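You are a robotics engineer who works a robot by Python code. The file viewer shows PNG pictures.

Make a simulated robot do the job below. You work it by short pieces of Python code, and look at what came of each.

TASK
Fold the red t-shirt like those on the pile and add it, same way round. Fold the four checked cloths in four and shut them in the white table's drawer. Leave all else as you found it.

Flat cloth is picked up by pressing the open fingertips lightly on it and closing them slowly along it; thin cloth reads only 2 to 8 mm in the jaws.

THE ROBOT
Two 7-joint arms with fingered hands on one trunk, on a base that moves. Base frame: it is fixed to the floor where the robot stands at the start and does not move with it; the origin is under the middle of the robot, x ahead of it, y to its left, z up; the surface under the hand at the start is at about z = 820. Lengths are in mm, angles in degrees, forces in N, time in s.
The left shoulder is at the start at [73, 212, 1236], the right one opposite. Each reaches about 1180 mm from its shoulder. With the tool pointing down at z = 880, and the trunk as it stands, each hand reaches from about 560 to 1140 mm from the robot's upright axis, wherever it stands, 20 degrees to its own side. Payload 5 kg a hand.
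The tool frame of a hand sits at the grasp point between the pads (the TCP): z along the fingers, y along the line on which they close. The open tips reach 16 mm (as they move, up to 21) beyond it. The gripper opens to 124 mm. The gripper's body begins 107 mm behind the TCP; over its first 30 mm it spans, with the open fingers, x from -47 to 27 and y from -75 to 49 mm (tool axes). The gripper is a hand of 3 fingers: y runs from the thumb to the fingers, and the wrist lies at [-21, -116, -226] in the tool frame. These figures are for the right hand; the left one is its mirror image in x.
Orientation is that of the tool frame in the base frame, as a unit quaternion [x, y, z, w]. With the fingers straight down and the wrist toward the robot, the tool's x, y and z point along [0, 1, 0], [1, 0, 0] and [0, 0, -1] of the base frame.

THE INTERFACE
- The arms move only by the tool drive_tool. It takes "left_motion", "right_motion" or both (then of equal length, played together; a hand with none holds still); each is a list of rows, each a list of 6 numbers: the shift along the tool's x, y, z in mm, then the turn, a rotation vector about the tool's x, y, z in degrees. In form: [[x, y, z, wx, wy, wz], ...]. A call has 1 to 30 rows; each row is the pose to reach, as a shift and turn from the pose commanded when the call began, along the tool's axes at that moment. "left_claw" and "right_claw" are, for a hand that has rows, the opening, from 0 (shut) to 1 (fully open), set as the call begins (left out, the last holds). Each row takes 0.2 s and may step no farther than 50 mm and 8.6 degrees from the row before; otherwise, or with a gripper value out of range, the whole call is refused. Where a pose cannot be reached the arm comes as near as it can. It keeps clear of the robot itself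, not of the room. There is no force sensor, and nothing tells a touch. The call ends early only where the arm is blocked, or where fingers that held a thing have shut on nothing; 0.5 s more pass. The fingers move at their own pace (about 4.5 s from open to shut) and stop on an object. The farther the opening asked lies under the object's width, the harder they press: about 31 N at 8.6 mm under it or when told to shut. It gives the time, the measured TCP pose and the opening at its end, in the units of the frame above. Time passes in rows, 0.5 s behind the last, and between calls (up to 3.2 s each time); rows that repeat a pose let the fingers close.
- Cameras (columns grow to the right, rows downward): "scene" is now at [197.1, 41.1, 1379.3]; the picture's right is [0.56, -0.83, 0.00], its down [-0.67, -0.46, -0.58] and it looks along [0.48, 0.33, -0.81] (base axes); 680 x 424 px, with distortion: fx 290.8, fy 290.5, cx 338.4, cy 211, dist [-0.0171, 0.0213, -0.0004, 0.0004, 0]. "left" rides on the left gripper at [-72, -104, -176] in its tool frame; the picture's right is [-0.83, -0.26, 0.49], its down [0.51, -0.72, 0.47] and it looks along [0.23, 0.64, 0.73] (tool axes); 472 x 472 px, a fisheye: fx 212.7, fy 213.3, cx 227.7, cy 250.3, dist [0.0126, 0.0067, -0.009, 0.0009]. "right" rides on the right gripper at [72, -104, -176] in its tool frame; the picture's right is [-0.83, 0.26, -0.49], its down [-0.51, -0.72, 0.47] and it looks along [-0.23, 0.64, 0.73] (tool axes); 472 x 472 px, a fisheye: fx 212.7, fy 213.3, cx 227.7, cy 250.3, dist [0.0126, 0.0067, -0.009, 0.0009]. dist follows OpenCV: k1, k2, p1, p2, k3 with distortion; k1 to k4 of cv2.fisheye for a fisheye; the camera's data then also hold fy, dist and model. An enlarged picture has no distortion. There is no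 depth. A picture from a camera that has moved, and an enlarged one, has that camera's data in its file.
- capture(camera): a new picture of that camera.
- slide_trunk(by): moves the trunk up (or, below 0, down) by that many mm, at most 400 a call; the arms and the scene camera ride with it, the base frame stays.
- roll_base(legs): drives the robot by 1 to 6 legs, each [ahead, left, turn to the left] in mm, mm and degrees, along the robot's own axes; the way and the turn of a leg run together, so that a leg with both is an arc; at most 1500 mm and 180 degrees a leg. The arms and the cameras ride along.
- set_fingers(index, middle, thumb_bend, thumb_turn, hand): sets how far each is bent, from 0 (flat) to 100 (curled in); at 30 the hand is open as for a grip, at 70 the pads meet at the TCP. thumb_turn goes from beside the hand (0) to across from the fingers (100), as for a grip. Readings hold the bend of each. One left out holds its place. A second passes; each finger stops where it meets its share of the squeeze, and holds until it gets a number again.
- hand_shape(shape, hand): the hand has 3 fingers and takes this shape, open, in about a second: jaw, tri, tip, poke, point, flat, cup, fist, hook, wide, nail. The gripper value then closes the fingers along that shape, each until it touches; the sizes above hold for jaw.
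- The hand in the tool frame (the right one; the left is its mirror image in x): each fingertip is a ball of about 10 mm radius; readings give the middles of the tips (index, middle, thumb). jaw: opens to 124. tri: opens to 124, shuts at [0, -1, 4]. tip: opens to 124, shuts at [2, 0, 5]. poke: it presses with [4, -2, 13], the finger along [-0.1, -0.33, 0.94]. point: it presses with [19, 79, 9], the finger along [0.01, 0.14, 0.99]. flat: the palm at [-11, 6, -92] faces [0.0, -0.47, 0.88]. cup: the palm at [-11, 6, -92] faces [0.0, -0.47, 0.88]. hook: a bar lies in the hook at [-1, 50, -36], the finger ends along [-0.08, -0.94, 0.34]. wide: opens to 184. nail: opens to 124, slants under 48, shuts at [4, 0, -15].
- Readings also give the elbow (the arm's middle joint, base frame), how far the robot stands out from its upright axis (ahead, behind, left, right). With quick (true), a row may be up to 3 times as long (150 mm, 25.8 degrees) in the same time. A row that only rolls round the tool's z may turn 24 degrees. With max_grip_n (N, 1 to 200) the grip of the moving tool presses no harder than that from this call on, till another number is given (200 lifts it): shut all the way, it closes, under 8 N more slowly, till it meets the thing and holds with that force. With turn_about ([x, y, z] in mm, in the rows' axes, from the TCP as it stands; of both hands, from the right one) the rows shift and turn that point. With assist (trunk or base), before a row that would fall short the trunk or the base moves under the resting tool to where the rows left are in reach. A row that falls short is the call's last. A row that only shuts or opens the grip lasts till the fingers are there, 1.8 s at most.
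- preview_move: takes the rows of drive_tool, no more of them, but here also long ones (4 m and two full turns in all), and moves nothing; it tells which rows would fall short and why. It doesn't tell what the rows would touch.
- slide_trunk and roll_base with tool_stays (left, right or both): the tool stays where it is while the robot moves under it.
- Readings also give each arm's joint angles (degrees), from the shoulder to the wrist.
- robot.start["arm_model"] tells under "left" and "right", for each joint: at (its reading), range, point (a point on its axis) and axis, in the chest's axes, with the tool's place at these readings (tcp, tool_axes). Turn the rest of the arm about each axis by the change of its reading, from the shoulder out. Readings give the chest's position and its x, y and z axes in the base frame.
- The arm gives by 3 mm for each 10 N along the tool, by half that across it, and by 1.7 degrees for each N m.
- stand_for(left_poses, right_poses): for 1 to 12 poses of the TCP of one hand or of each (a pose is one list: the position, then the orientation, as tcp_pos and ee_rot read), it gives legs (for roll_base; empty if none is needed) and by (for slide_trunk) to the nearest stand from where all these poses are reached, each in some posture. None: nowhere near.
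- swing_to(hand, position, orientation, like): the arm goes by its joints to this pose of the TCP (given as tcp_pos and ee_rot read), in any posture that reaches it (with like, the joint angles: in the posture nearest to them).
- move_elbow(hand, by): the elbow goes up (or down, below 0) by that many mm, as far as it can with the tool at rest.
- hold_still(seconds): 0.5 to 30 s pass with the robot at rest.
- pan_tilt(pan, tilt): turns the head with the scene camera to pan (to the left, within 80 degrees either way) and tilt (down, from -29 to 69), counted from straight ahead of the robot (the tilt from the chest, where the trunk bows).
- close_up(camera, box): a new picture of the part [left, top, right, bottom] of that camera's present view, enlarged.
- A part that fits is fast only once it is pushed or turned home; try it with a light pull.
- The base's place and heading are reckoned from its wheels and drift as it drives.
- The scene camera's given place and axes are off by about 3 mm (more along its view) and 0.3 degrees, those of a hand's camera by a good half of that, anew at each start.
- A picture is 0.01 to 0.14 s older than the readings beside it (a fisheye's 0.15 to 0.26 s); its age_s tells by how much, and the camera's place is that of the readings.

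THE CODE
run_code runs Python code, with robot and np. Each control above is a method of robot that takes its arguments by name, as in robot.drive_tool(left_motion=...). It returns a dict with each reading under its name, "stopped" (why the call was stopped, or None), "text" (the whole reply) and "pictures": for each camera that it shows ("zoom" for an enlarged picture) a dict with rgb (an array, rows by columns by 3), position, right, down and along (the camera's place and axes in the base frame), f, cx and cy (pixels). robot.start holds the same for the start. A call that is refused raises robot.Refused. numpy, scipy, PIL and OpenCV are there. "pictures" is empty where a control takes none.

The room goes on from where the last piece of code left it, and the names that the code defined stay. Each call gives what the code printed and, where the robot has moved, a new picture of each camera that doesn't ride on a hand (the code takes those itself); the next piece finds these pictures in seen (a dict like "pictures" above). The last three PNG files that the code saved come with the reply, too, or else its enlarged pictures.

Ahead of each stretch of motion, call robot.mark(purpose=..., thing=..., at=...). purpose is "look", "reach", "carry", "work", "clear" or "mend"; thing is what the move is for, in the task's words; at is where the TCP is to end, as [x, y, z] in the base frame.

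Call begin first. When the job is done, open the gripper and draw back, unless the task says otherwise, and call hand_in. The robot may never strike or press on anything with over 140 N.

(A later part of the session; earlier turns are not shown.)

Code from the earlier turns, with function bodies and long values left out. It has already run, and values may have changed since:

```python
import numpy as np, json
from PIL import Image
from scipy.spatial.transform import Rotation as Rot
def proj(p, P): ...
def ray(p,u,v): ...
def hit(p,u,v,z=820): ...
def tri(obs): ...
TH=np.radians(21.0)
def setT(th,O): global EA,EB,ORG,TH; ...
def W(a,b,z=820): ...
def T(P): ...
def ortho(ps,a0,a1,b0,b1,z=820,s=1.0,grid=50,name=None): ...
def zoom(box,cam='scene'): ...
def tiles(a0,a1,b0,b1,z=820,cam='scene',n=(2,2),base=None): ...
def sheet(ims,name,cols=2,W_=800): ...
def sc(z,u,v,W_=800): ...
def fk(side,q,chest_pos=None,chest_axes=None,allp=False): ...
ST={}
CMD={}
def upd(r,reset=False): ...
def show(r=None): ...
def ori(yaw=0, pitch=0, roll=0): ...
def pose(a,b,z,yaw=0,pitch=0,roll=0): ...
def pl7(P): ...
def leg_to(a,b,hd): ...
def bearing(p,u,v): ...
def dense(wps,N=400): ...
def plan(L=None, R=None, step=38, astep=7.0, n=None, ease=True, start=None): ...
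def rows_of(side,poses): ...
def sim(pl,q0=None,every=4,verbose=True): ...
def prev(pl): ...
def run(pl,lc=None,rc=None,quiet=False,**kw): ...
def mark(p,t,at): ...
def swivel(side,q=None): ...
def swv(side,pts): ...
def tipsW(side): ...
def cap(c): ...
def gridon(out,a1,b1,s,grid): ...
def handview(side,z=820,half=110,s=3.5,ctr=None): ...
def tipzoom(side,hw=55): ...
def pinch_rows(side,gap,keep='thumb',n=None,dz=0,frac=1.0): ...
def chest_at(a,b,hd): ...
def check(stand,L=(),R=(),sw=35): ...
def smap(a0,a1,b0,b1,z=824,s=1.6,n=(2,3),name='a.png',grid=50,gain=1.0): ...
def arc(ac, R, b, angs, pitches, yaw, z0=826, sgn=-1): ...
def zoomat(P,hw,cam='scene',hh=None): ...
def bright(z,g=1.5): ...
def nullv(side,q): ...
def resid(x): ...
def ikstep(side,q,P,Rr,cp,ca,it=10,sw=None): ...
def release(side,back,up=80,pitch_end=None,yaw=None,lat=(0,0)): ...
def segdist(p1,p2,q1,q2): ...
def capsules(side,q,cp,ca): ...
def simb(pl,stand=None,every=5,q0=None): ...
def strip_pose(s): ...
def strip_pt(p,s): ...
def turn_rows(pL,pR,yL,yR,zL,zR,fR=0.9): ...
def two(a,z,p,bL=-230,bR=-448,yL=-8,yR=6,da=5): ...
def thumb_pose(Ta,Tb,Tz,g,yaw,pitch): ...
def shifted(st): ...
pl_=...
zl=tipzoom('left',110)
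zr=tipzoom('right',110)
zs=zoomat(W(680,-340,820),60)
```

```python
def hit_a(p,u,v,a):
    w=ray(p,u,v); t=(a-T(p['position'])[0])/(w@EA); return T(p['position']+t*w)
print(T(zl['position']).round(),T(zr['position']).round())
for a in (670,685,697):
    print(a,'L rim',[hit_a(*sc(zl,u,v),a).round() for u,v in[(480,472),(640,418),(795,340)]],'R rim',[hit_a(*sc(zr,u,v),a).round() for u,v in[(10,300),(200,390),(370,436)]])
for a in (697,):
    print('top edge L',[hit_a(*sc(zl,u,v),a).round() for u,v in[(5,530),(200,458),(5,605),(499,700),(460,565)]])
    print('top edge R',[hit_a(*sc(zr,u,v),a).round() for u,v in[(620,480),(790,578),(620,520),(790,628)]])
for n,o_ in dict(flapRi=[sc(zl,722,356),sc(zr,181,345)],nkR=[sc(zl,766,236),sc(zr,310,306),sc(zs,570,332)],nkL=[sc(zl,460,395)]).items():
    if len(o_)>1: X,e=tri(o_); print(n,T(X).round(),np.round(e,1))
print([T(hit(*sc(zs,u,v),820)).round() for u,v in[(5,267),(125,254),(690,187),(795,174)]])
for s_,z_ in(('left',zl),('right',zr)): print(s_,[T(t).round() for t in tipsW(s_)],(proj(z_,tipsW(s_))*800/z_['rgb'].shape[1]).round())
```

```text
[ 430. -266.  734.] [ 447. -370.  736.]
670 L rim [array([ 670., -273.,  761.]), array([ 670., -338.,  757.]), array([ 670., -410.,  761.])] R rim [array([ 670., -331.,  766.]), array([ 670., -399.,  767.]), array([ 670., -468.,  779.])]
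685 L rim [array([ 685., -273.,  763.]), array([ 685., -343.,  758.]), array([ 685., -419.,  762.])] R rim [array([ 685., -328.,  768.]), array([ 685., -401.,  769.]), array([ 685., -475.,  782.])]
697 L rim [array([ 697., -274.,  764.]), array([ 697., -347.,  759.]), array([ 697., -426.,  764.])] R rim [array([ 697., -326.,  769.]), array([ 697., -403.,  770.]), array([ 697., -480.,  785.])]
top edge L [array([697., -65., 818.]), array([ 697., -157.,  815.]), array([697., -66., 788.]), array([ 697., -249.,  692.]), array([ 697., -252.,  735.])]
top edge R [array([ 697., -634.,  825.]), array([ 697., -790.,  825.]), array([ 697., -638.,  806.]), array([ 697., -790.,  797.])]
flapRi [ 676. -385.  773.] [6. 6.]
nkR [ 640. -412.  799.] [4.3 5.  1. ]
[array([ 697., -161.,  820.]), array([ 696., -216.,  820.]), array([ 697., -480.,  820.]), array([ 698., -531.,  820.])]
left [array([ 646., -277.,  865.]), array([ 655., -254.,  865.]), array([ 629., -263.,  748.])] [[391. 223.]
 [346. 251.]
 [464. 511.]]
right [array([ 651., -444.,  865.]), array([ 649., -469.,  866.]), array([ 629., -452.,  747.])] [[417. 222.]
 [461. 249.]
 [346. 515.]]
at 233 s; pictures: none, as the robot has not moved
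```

```python
pl_=plan(L=[thumb_pose(701,-269,746,107,-20,80)],R=[thumb_pose(702,-446,752,107,-3,80)],step=16)
r=run(pl_,lc=0.87,rc=0.87)
zA=tipzoom('left',110); zB=tipzoom('right',110)
I=[0,4,8,12,18,22]
Lr=[];Rr_=[]
for i in range(1,23):
    g=max(4,107-5.5*i)
    a_=np.interp(i,I,[701,701,691,685,685,685]); 
    Lr.append(thumb_pose(a_,np.interp(i,[0,8,15,22],[-269,-268,-248,-248]),np.interp(i,I,[746,771,781,796,816,817]),g,-20,80))
    Rr_.append(thumb_pose(a_,-446,np.interp(i,I,[752,772,781,796,816,817]),g,-3,80))
sheet([bright(zA),bright(zB)],'a.png')
```

```text
left tcp [ 708.7 -271.6  809. ] err [ 0.1  0.1 -0.1] rot err [-0.1 -0.2 -0. ] gap 107.9 elb [285. 178. 920.] q [20.8, 16.1, -56.4, 74.8, -118.0, -62.0, 135.8]
    tips [[-9.1, 62.7, 5.5], [16.0, 64.2, 4.5], [0.2, -64.9, 3.5]] bend [35.0, 35.0, 35.0, 98.0]
right tcp [ 710.  -446.1  815.5] err [-0.1  0.4  0.4] rot err [ 0.  -0.1 -0.1] gap 106.4 elb [  60. -380.  899.] q [7.2, 8.5, -5.7, 75.6, 0.4, 43.8, 8.9]
    tips [[7.8, 62.5, 4.5], [-16.3, 62.7, 4.7], [0.4, -64.8, 3.4]] bend [35.0, 36.0, 36.0, 98.0]
t 235.3 base [  88. -100.] -12.9 out [720.0, 260.0, 410.0, 360.0] chest [  78.  -98. 1376.] trunk [-556.0, 7.0] head [4.9, 55.9]
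at 235 s; pictures: scene, a.png
```

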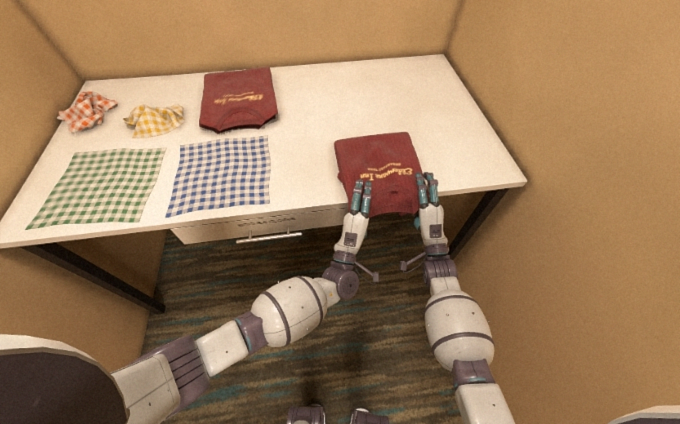

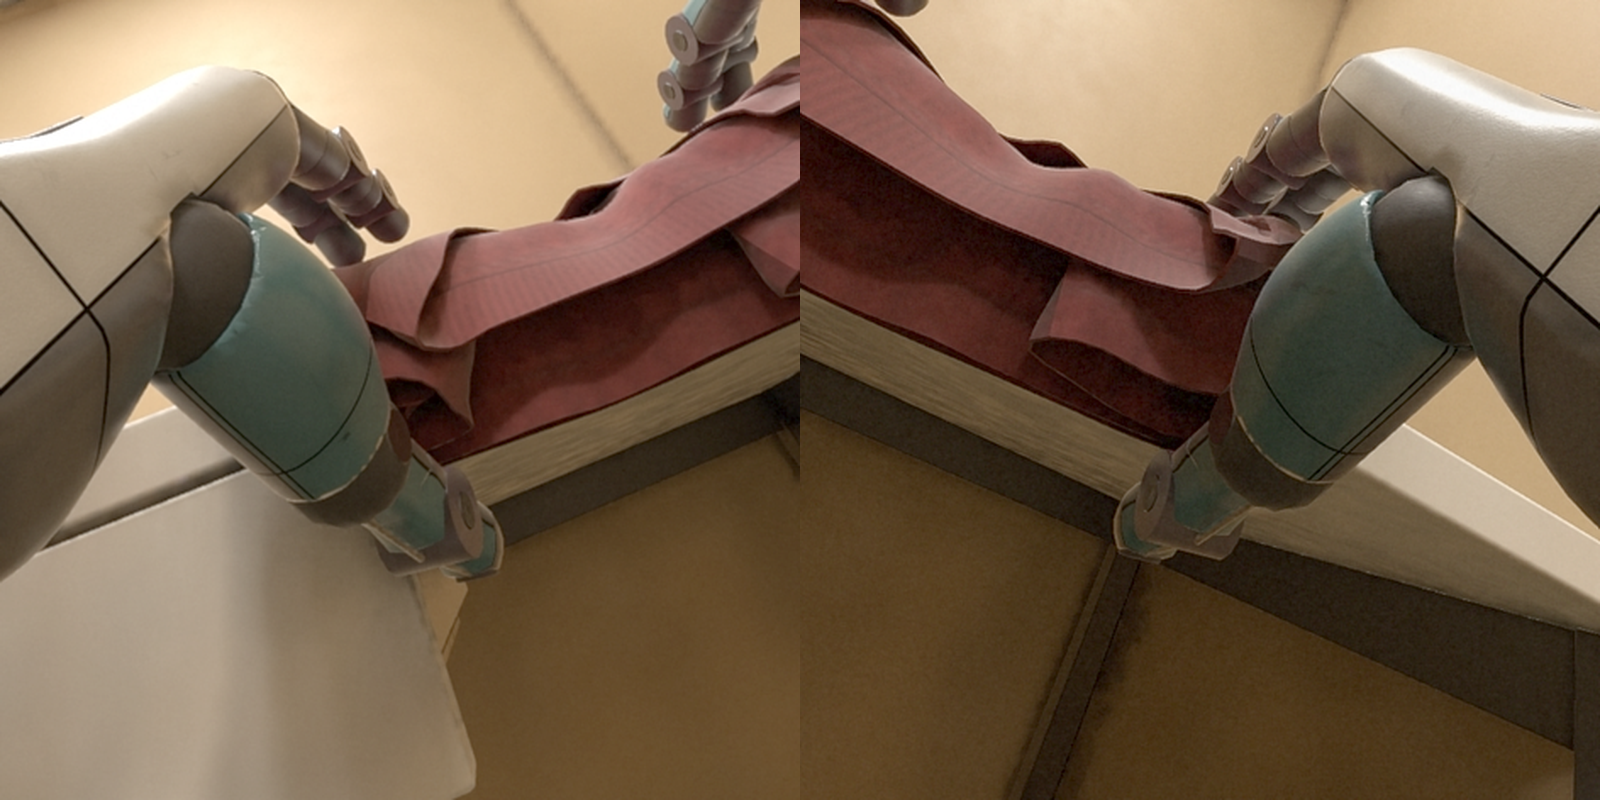

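```python
arcpts=[(700,757),(694,762),(686,767),(677,774),(670,784),(668,796),(672,806),(679,812),(684,814)]
gs=[104,98,93,87,82,76,71,68,68]
Lr=[thumb_pose(a_,b_,z_,g,-20,80) for (a_,z_),b_,g in zip(arcpts,[-269,-269,-267,-261,-254,-249,-247,-247,-247],gs)]
Rr_=[thumb_pose(a_,-446,z_+d,g,-3,80) for (a_,z_),d,g in zip(arcpts,[7,7,6,5,3,2,1,0,0],gs)]
r=run({'left':Lr,'right':Rr_},lc=0.55,rc=0.55,quiet=True)
zA=tipzoom('left',100); zB=tipzoom('right',100); zs=zoomat(W(690,-340,830),60)
sheet([bright(zA),bright(zB),bright(zs)],'a.png'); show()
```

```text
left tcp [ 689.  -248.6  858.1] err [ 0.6 -0.   0.2] rot err [-0.1 -0.2 -0. ] gap 68.0 elb [263. 222. 923.] q [16.9, 20.6, -53.7, 87.0, -115.8, -57.9, 130.0]
    tips [[-8.2, 42.8, 5.1], [15.9, 42.5, 5.3], [0.3, -45.5, 3.6]] bend [48.0, 48.0, 48.0, 100.0]
right tcp [ 688.7 -445.9  858.3] err [0.1 0.3 0.4] rot err [ 0.  -0.1 -0.1] gap 68.0 elb [  24. -383.  899.] q [3.1, 9.7, -4.9, 85.6, 0.9, 37.9, 9.1]
    tips [[8.1, 43.0, 4.3], [-15.7, 44.2, 5.3], [-0.3, -44.7, 3.3]] bend [48.0, 48.0, 48.0, 100.0]
t 237.8 base [  88. -100.] -12.9 out [690.0, 260.0, 450.0, 370.0] chest [  79.  -99. 1376.] trunk [-556.0, 7.0] head [4.9, 55.9]
at 238 s; pictures: scene, a.png
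```

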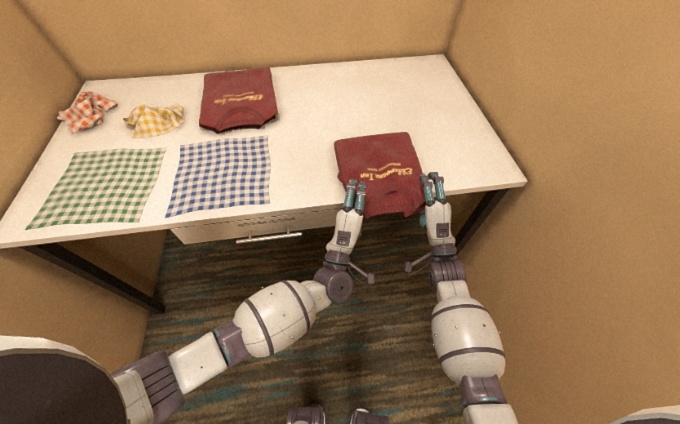

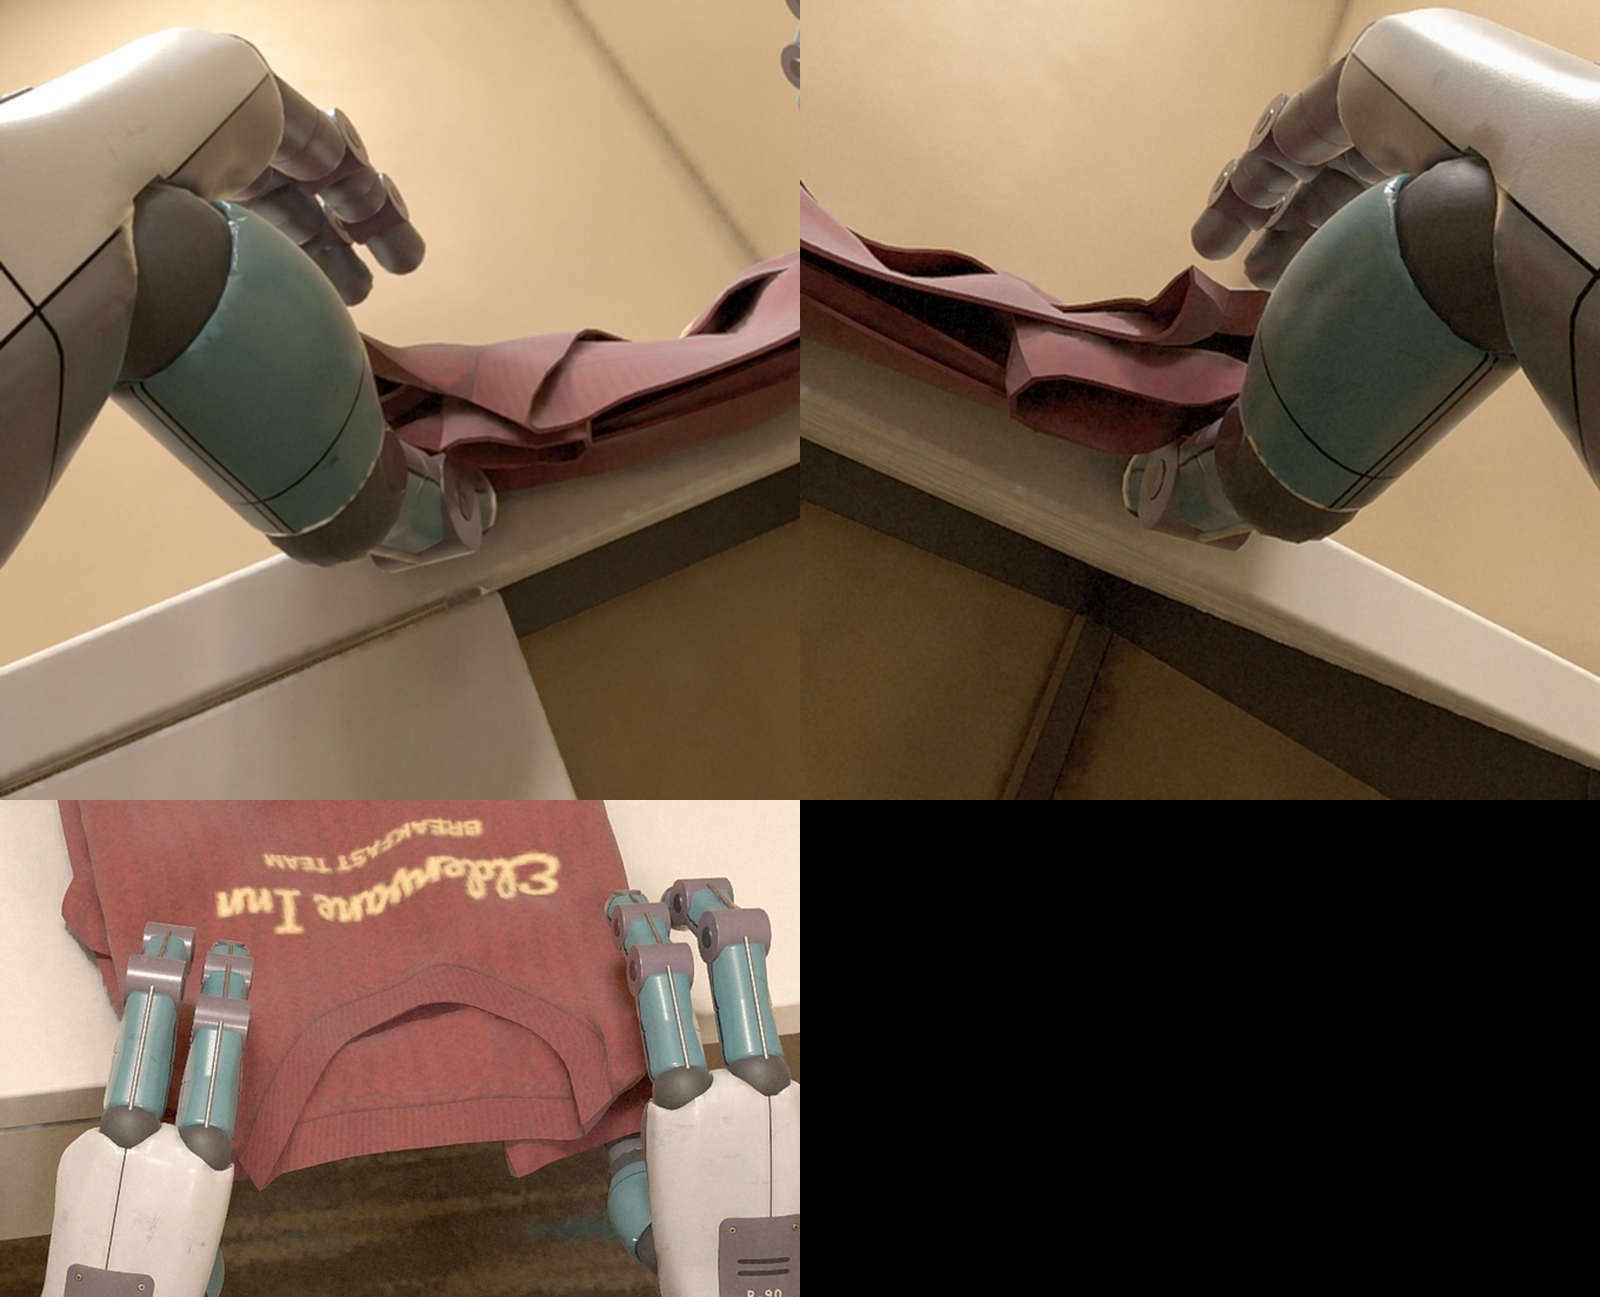

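```python
G=[max(6,68-5.5*i) for i in range(1,15)]
r=run({'left':[thumb_pose(685,-247,816,g,-20,80) for g in G],'right':[thumb_pose(685,-444,816,g,-3,80) for g in G]},lc=0,rc=0)
mark('carry','red t-shirt',pose(1085,215,880))
pL,pR=T(CMD['left'][0]),T(CMD['right'][0]); print(pL,pR)
pl_=plan(L=[pose(692,pL[1],870,-19,72),pose(725,pL[1],935,-17,55)],R=[pose(692,pR[1],870,-2,72),pose(725,pR[1],935,0,55)],step=22,astep=4)
simb(pl_,every=0)
r=run(pl_)
sheet([bright(tipzoom('left',110)),bright(tipzoom('right',110)),bright(zoomat(W(800,-340,880),80))],'a.png')
```

```text
left tcp [ 684.2 -245.4  830.2] err [-0.1  1.4  0.9] rot err [-0.2 -0.2  0.1] gap 0.0 elb [263. 215. 922.] q [17.3, 19.9, -55.1, 82.7, -117.5, -60.7, 132.9]
    tips [[-6.5, 8.4, 4.8], [12.0, 7.3, 6.0], [0.9, -16.2, 5.2]] bend [70.0, 70.0, 68.0, 100.0]
right tcp [ 683.8 -443.2  831.9] err [-0.5  0.8  2.6] rot err [-0.3 -0.1 -0.1] gap 0.0 elb [  29. -380.  899.] q [3.6, 9.2, -5.2, 81.3, 0.8, 42.1, 8.8]
    tips [[8.4, 7.8, 5.9], [-16.2, 7.8, 4.1], [1.0, -15.7, 6.0]] bend [66.0, 70.0, 70.0, 100.0]
t 241.3 base [  88. -100.] -12.9 out [680.0, 260.0, 440.0, 360.0] chest [  78.  -98. 1376.] trunk [-556.0, 7.0] head [4.9, 55.9]
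[ 684.34503711 -246.761613    829.32344532] [ 684.30395826 -443.963522    829.32344532]
arms apart 75 max ik err 0.0 b range -750 311
left tcp [ 725.2 -247.   935. ] err [ 0.2 -0.2  0. ] rot err [-0.3 -0.3  0. ] gap 0.0 elb [234. 204. 912.] q [13.0, 16.9, -38.7, 109.5, -62.6, -38.9, 74.2]
    tips [[-6.5, 8.4, 4.8], [11.6, 6.7, 6.6], [0.9, -16.2, 5.2]] bend [70.0, 70.0, 68.0, 100.0]
right tcp [ 724.5 -443.1  935.5] err [-0.5  0.9  0.5] rot err [-0.3 -0.2  0.1] gap 0.0 elb [  32. -469.  920.] q [6.5, 20.2, -10.0, 107.1, 4.1, -8.7, 15.4]
    tips [[9.4, 6.6, 5.6], [-16.7, 7.4, 5.4], [1.0, -15.7, 6.0]] bend [67.0, 70.0, 70.0, 100.0]
t 244.2 base [  88. -100.] -12.9 out [730.0, 260.0, 420.0, 450.0] chest [  78.  -99. 1376.] trunk [-556.0, 7.0] head [4.9, 55.9]
at 244 s; pictures: scene, a.png
```

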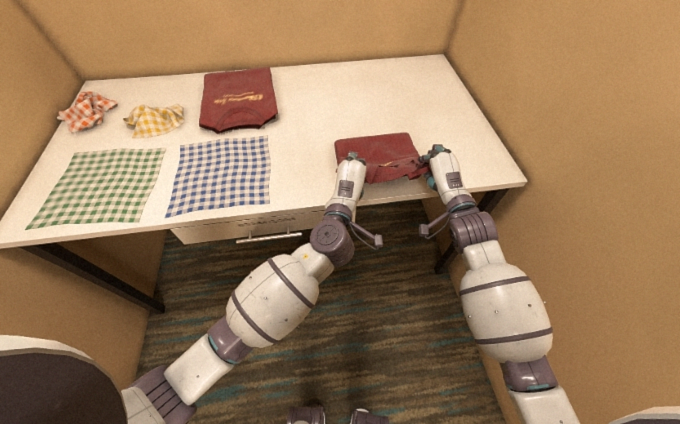

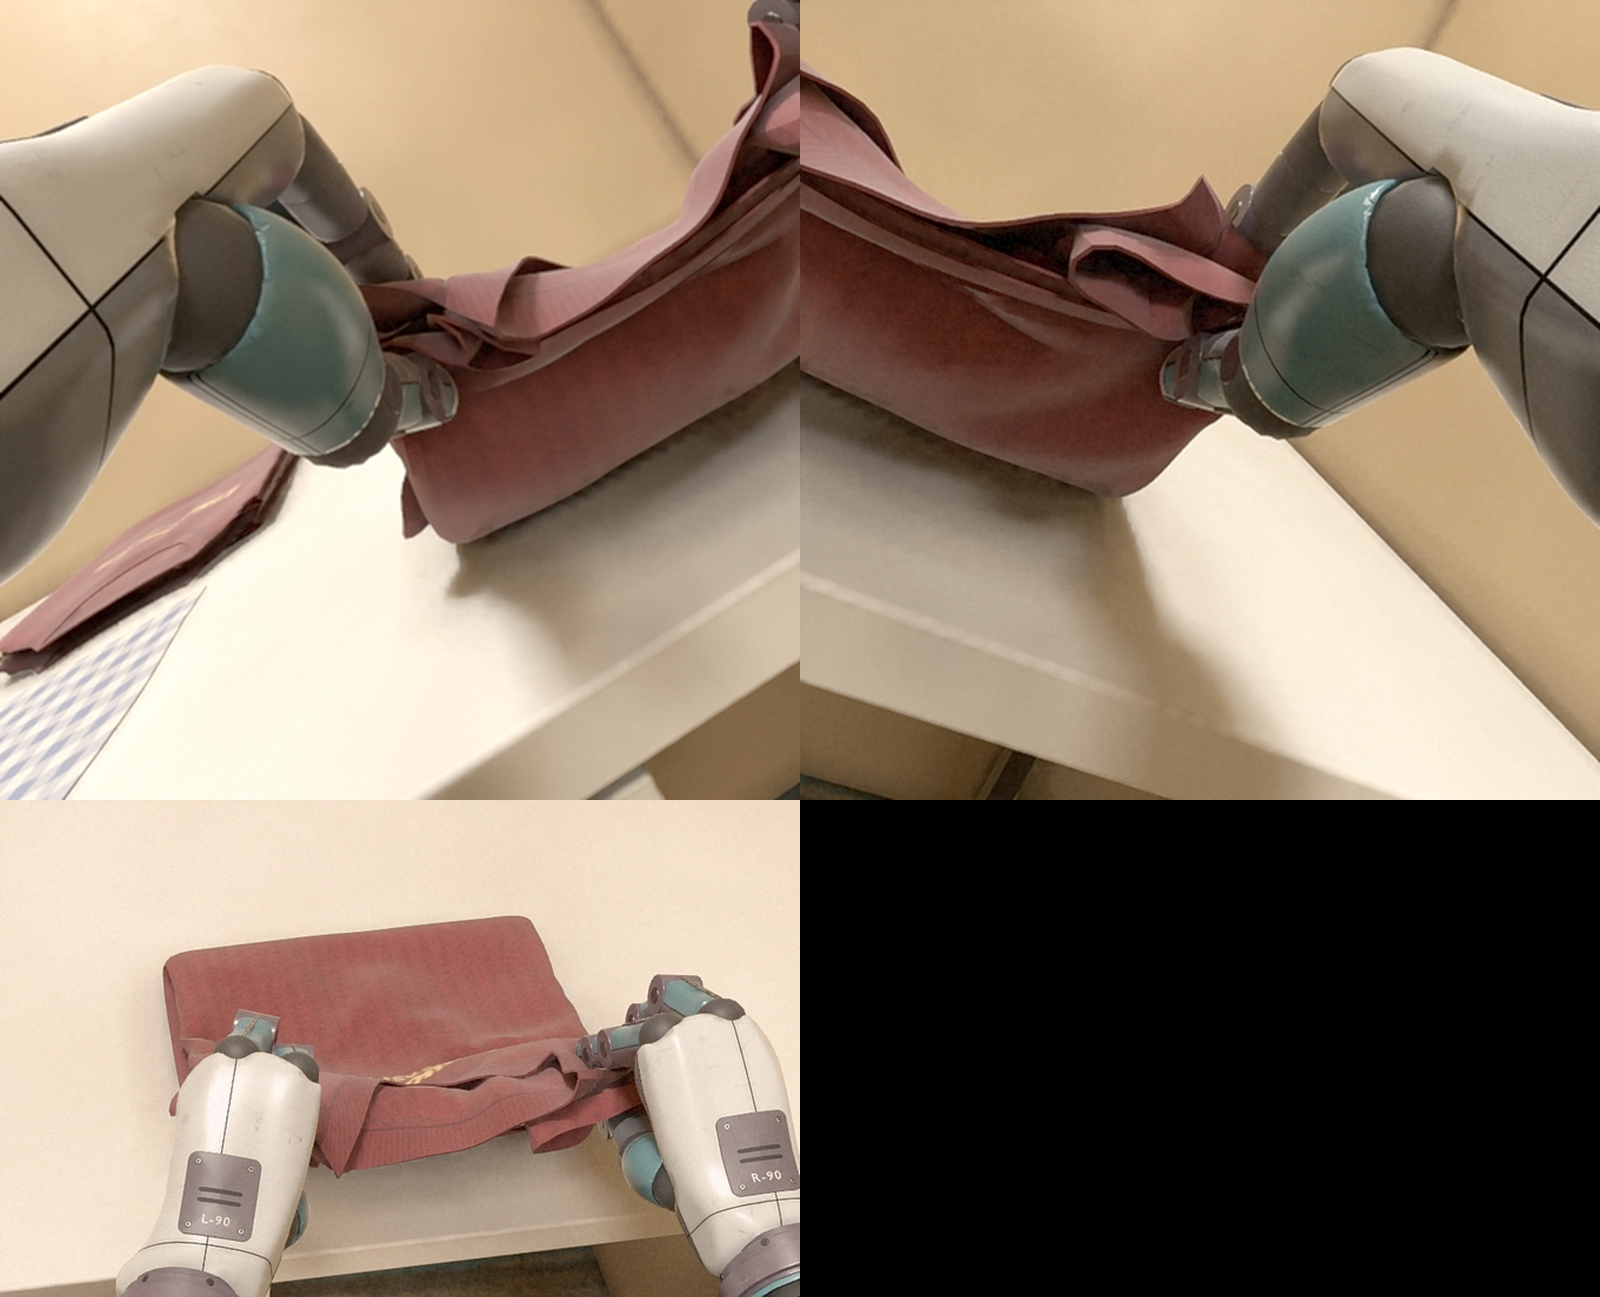

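```python
show()
```

```text
left tcp [ 725.2 -247.   935. ] err [ 0.2 -0.2  0. ] rot err [-0.3 -0.3  0. ] gap 0.0 elb [234. 204. 912.] q [13.0, 16.9, -38.7, 109.5, -62.6, -38.9, 74.2]
    tips [[-6.5, 8.4, 4.8], [11.6, 6.7, 6.6], [0.9, -16.2, 5.2]] bend [70.0, 70.0, 68.0, 100.0]
right tcp [ 724.5 -443.1  935.5] err [-0.5  0.9  0.5] rot err [-0.3 -0.2  0.1] gap 0.0 elb [  32. -469.  920.] q [6.5, 20.2, -10.0, 107.1, 4.1, -8.7, 15.4]
    tips [[9.4, 6.6, 5.6], [-16.7, 7.4, 5.4], [1.0, -15.7, 6.0]] bend [67.0, 70.0, 70.0, 100.0]
t 244.2 base [  88. -100.] -12.9 out [730.0, 260.0, 420.0, 450.0] chest [  78.  -99. 1376.] trunk [-556.0, 7.0] head [4.9, 55.9]
at 244 s; pictures: none, as the robot has not moved
```

```python
p=cap('scene'); Image.fromarray(p['rgb']).resize((1360,848),Image.LANCZOS).save('a.png')
l=cap('left'); r_=cap('right')
Image.fromarray(np.hstack([l['rgb'],r_['rgb']])).resize((1416,708),Image.LANCZOS).save('b.png')
```

```text
at 245 s; pictures: a.png, b.png
```

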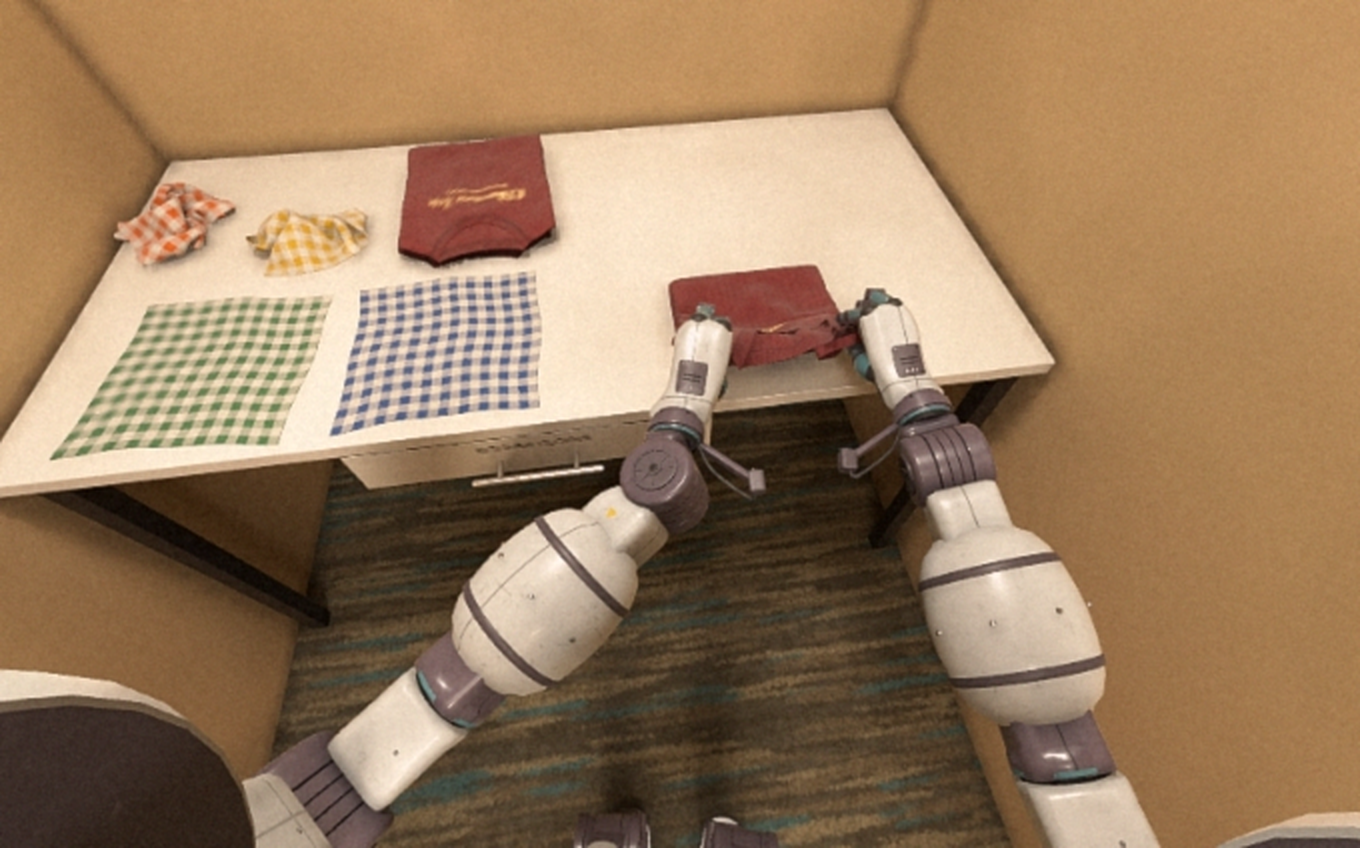

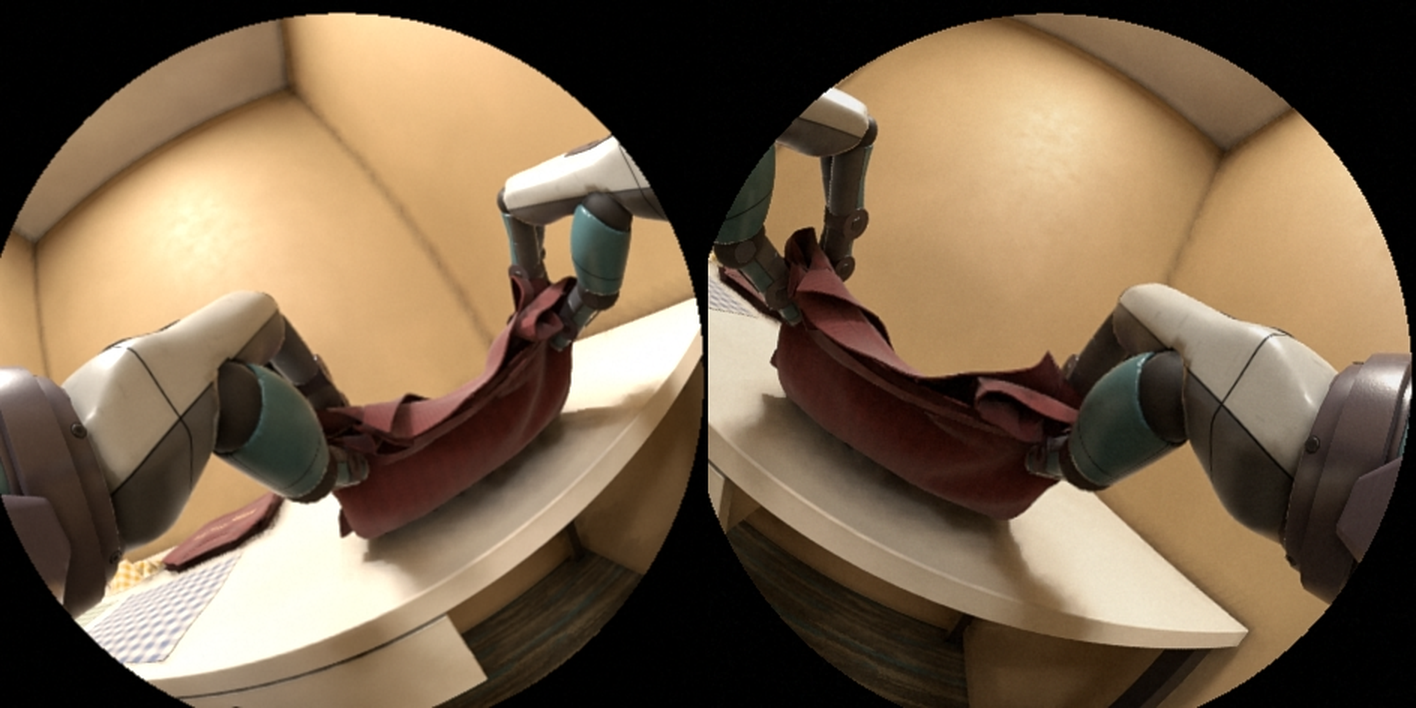

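```python
def pair(ca,cb,z,rot,pitch,half=98,yl=-17,yr=0):
    t=np.radians(rot); d=np.array([-np.sin(t),np.cos(t)])*half
    return pose(ca+d[0],cb+d[1],z,yl+rot,pitch),pose(ca-d[0],cb-d[1],z,yr+rot,pitch)
w1=pair(830,-335,1060,-3,50); w2=pair(965,-295,1192,-9,45)
pl=plan(L=[w1[0],w2[0]],R=[w1[1],w2[1]],step=34)
print(len(pl['left'])); q=simb(pl,every=3); prev(pl)
# later laying path from the new stand
st=(450,120,0)
a0=pair(1350,127,1192,4,45); a1=pair(1340,128,1120,4,45); a2=pair(1240,120,990,4,45); a3=pair(1118,112,885,4,42)
pl2=plan(L=[a1[0],a2[0],a3[0]],R=[a1[1],a2[1],a3[1]],start={'left':a0[0],'right':a0[1]})
simb(pl2,st,every=3,q0=q)
```

```text
17
0  l tcp[ 731 -247  943] elb[246 207 916] q[ 15  18 -39 110 -60 -40  72] e0 r tcp[ 731 -444  943] elb[  40 -483  926] q[  8  22 -12 107  -3 -10  24] e0 d 77
3  l tcp[ 760 -245  977] elb[269 197 919] q[ 17  17 -36 111 -49 -40  63] e0 r tcp[ 757 -442  977] elb[  74 -506  936] q[ 13  24 -15 108  -7 -17  31] e0 d 76
6  l tcp[ 813 -240 1037] elb[328 190 938] q[ 25  18 -33 112 -31 -42  50] e0 r tcp[ 805 -436 1037] elb[ 142 -537  960] q[ 23  26 -20 109  -7 -28  35] e0 d 75
9  l tcp[ 881 -229 1105] elb[405 190 979] q[ 35  20 -31 108 -13 -45  39] e0 r tcp[ 865 -424 1105] elb[ 230 -539  992] q[ 35  24 -25 105  -4 -40  35] e0 d 74
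12  l tcp[ 939 -212 1158] elb[ 461  196 1024] q[ 44  22 -29 103   2 -46  32] e0 r tcp[ 915 -406 1158] elb[ 300 -521 1023] q[ 44  20 -27 101  -4 -47  34] e0 d 74
15  l tcp[ 973 -201 1186] elb[ 489  199 1052] q[ 49  23 -29  99   9 -45  28] e0 r tcp[ 943 -395 1186] elb[ 338 -507 1043] q[ 49  17 -28  97  -4 -51  34] e0 d 74
16  l tcp[ 980 -198 1192] elb[ 495  200 1059] q[ 50  23 -28  98  11 -45  27] e0 r tcp[ 950 -392 1192] elb[ 346 -503 1049] q[ 50  17 -29  96  -4 -51  34] e0 d 74
arms apart 74 max ik err 0.0 b range -612 277
preview: every row is in reach
0  l tcp[1343  225 1181] elb[ 775  503 1055] q[ 49  23 -28  97  10 -44  27] e0 r tcp[1357   30 1181] elb[ 788 -214 1045] q[ 50  17 -29  95  -5 -50  34] e0 d 74
3  l tcp[1337  226 1137] elb[ 755  503 1036] q[ 46  23 -29  97   8 -40  28] e0 r tcp[1351   30 1137] elb[ 768 -213 1025] q[ 46  17 -29  95  -8 -47  36] e0 d 74
6  l tcp[1307  224 1069] elb[ 712  504 1003] q[ 39  23 -29  98   2 -36  31] e0 r tcp[1321   29 1069] elb[ 723 -217  991] q[ 39  17 -29  96 -13 -43  40] e0 d 74
9  l tcp[1236  218  993] elb[634 509 963] q[ 27  24 -28 104  -7 -32  37] e0 r tcp[1249   22  993] elb[ 642 -232  952] q[ 28  19 -28 102 -21 -40  45] e0 d 74
12  l tcp[1172  214  932] elb[569 512 942] q[ 19  24 -28 108 -14 -31  41] e0 r tcp[1186   18  932] elb[ 576 -244  933] q[ 19  20 -28 106 -27 -38  50] e0 d 73
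15  l tcp[1129  211  898] elb[526 513 934] q[ 13  24 -27 110 -19 -29  43] e0 r tcp[1143   15  898] elb[ 533 -252  926] q[ 14  21 -28 109 -31 -37  53] e0 d 73
17  l tcp[1111  210  885] elb[508 513 932] q[ 11  24 -27 111 -21 -29  45] e0 r tcp[1125   14  885] elb[ 516 -255  925] q[ 12  22 -29 110 -33 -37  54] e0 d 73
arms apart 73 max ik err 0.0 b range -325 583
at 245 s; pictures: scene
```

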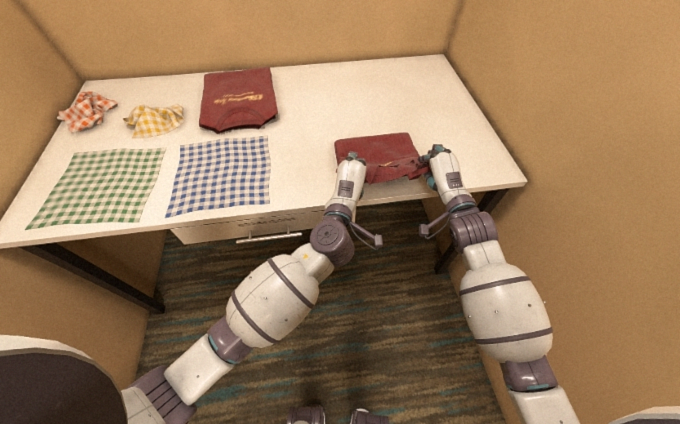

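```python
mark('carry','red t-shirt',w2[1])
r=run(pl)
l=cap('left'); r_=cap('right')
z=zoomat(W(965,-295,1080),110)
sheet([l,r_,bright(z,1.4)],'a.png',cols=3,W_=600)
```

```text
left tcp [ 980.9 -198.6 1192. ] err [ 0.5 -0.4  0. ] rot err [-0.  -0.  -0.2] gap 0.0 elb [ 520.  254. 1113.] q [56.8, 31.8, -41.8, 97.7, 8.5, -43.1, 43.0]
    tips [[-6.1, 7.7, 4.6], [12.0, 6.3, 6.1], [0.0, -17.0, 3.6]] bend [70.0, 70.0, 68.0, 100.0]
right tcp [ 950.1 -391.4 1192. ] err [0.4 0.4 0. ] rot err [0.1 0.  0.1] gap 0.0 elb [ 347. -475. 1034.] q [48.5, 13.2, -24.1, 96.1, -4.1, -51.2, 28.5]
    tips [[9.4, 6.6, 5.6], [-16.7, 7.4, 5.4], [1.0, -15.7, 6.0]] bend [67.0, 70.0, 70.0, 100.0]
t 249.4 base [  88. -100.] -12.9 out [940.0, 260.0, 540.0, 390.0] chest [  79.  -99. 1376.] trunk [-556.0, 7.0] head [4.9, 55.9]
at 250 s; pictures: scene, a.png
```

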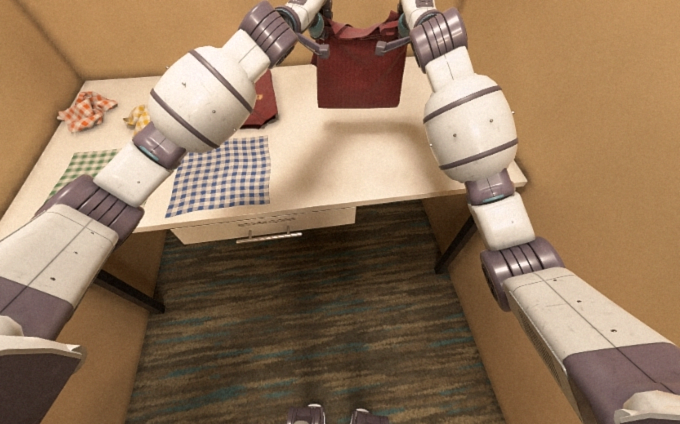

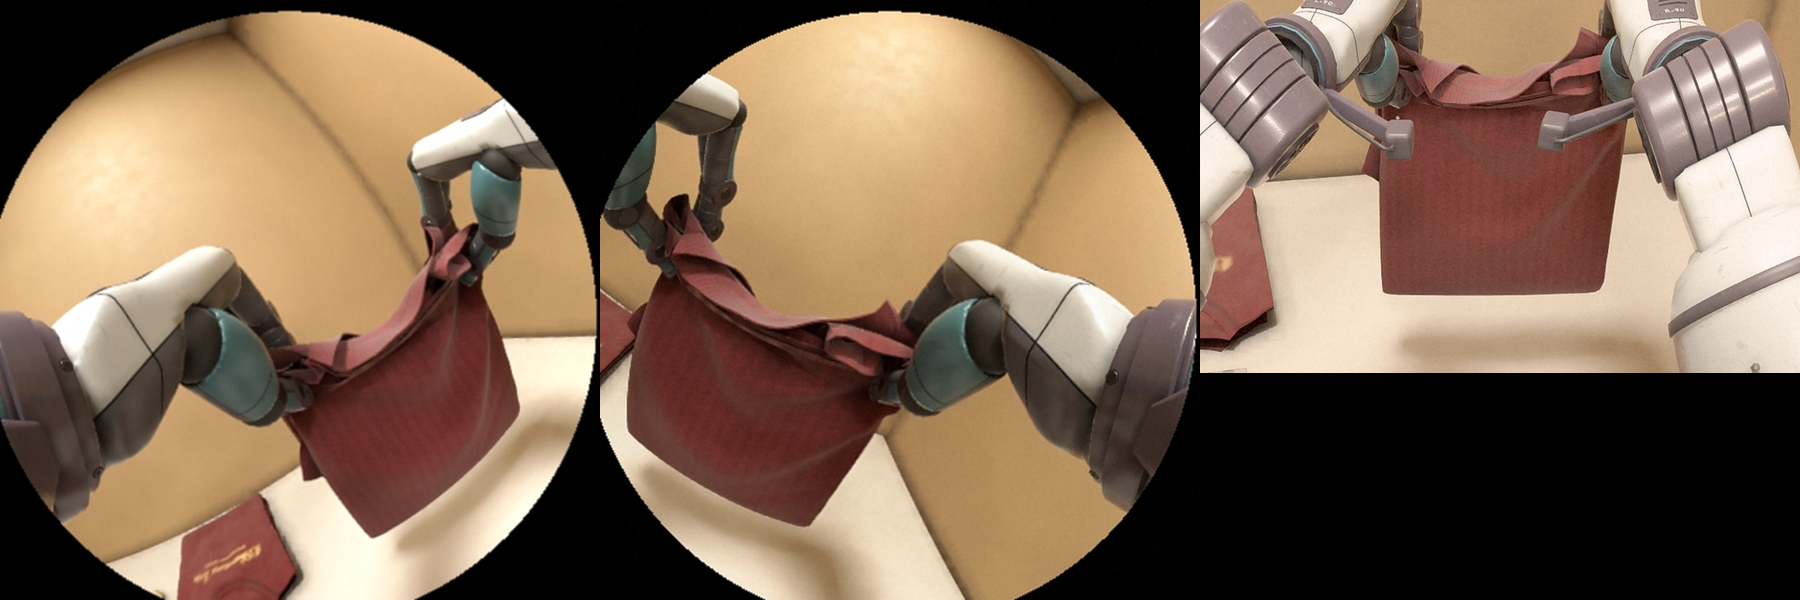

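```python
def s6(p,u,v): return sc(p,u,v,600)
for obs in ([s6(l,372,538),s6(r_,28,430),s6(z,183,294)],[s6(l,519,412),s6(r_,208,526),s6(z,402,291)]):
    X,e=tri(obs); print(T(X).round(),np.round(e,1))
print(leg_to(450,120,0))
```

```text
[1032. -168.  918.] [1.5 2.8 2. ]
[ 982. -436.  933.] [2.3 4.1 6.1]
[335.76177898802587, 259.68042477181365, 12.9]
at 250 s; pictures: none, as the robot has not moved
```

```python
sh=shifted((450,120,0)); mark('carry','red t-shirt',sh['right'])
r=upd(robot.roll_base(legs=[leg_to(450,120,0)]),True); show(r)
l=cap('left'); r_=cap('right')
z=zoomat(W(1300,120,950),120)
sheet([l,r_,bright(z,1.3)],'a.png',cols=2,W_=800)
```

```text
left tcp [1341.2  220.6 1192.3] err [0. 0. 0.] rot err [0. 0. 0.] gap 0.0 elb [ 791.  561. 1113.] q [56.8, 31.9, -41.7, 97.7, 8.5, -43.0, 43.0]
    tips [[-6.1, 7.7, 4.6], [12.0, 6.3, 6.1], [1.5, -16.3, 4.1]] bend [70.0, 70.0, 68.0, 100.0]
right tcp [1354.4   25.3 1192.4] err [0. 0. 0.] rot err [0. 0. 0.] gap 0.0 elb [ 785. -190. 1034.] q [48.5, 13.2, -24.1, 96.1, -4.2, -51.2, 28.5]
    tips [[9.4, 6.6, 5.6], [-16.7, 7.4, 5.4], [1.0, -15.7, 6.0]] bend [67.0, 70.0, 70.0, 100.0]
t 253.1 base [451. 117.] -0.5 out [940.0, 260.0, 540.0, 390.0] chest [ 440.  118. 1376.] trunk [-556.0, 7.0] head [4.9, 55.9]
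at 253 s; pictures: scene, a.png
```

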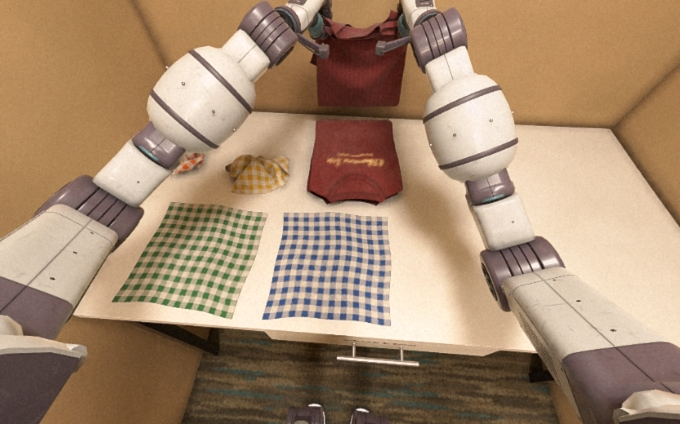

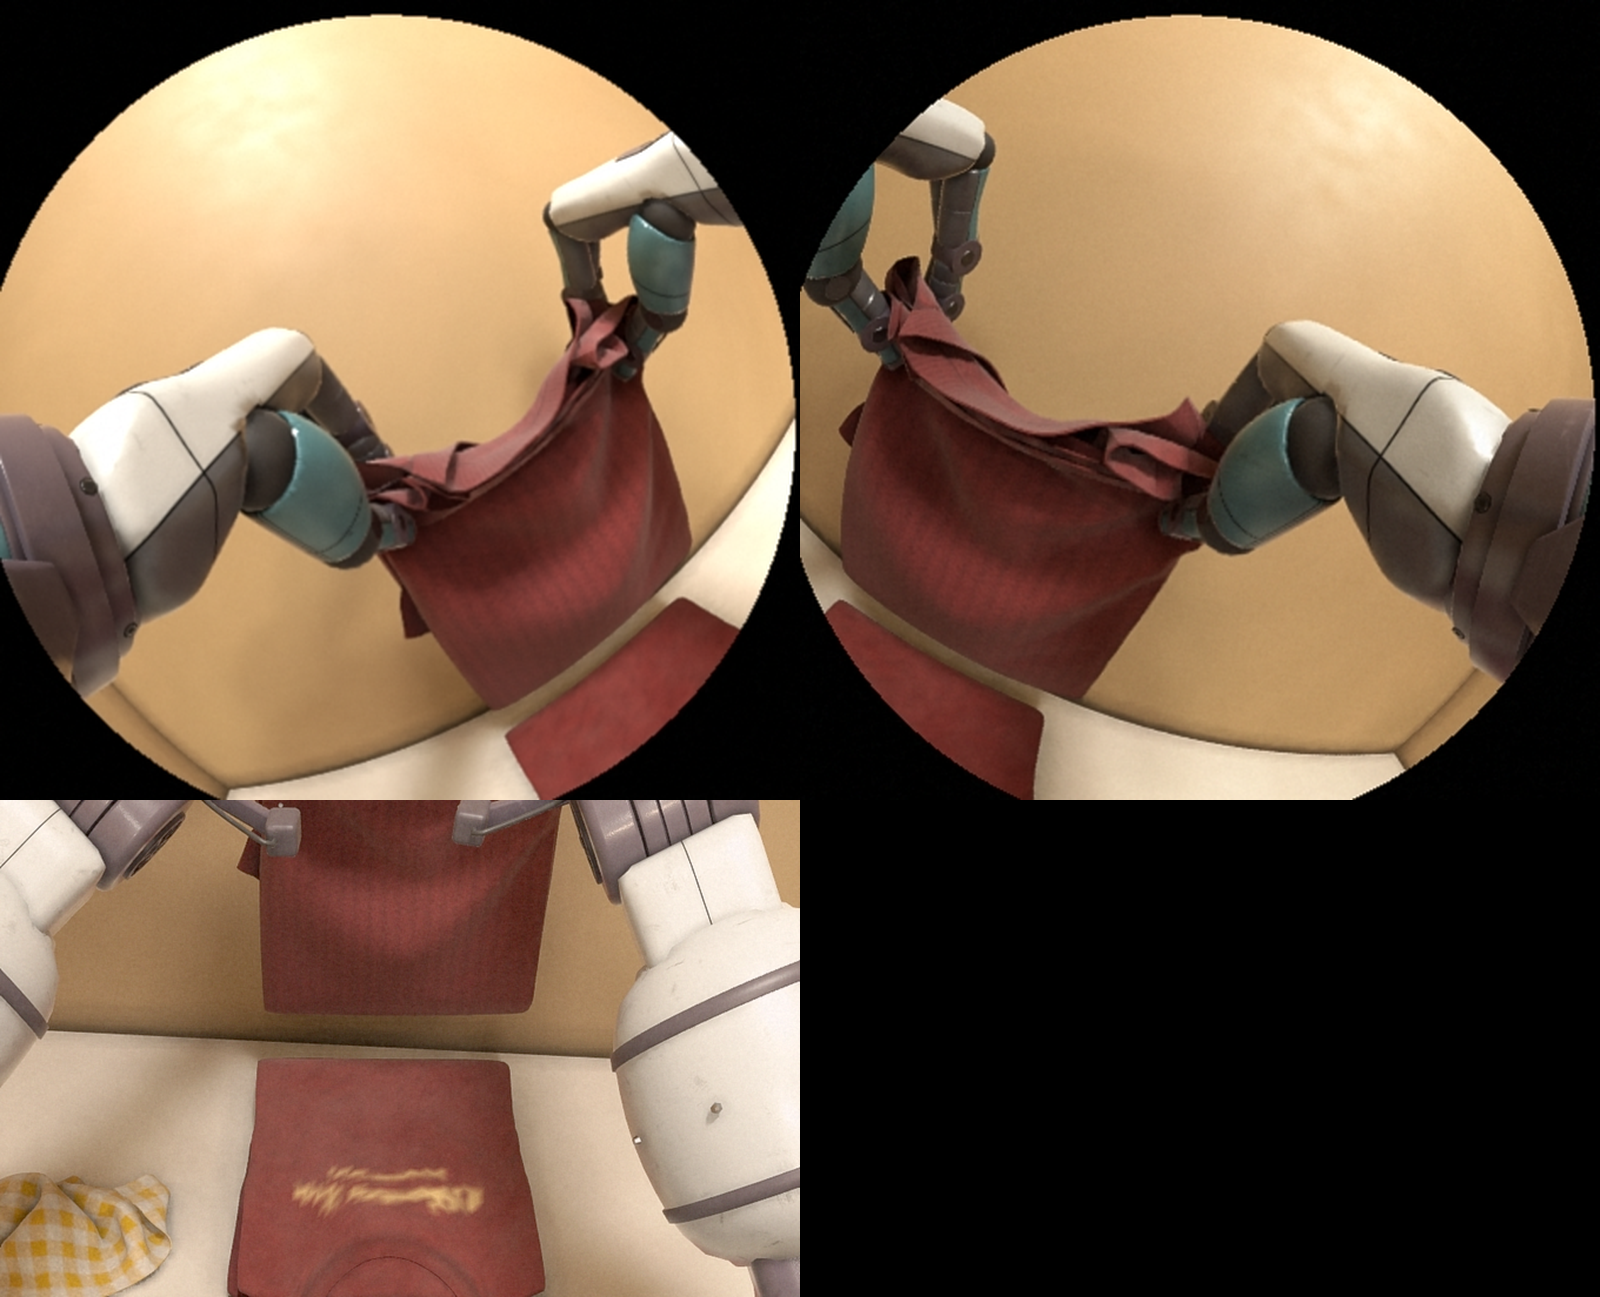

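```python
for nm,obs in (('shirt L',[sc(l,495,710),sc(r_,45,570),sc(z,266,211)]),('shirt R',[sc(l,691,545),sc(r_,282,699),sc(z,531,211)]),('pile L',[sc(l,506,735),sc(r_,38,600),sc(z,259,260)]),('pile R',[sc(l,683,597),sc(r_,242,709),sc(z,508,262)])):
    X,e=tri(obs); print(nm,T(X).round(),np.round(e,1))
ps=smap(1000,1460,-100,340,z=850,s=2.0,n=(2,2),name='a.png',gain=1.3)
```

```text
shirt L [1395.  260.  919.] [1.9 2.5 1.2]
shirt R [1397.  -12.  938.] [2.2 5.6 7.6]
pile L [1403.  272.  851.] [2.1 1.7 1.3]
pile R [1421.    3.  852.] [5.6 7.  2.4]
at 254 s; pictures: a.png
```

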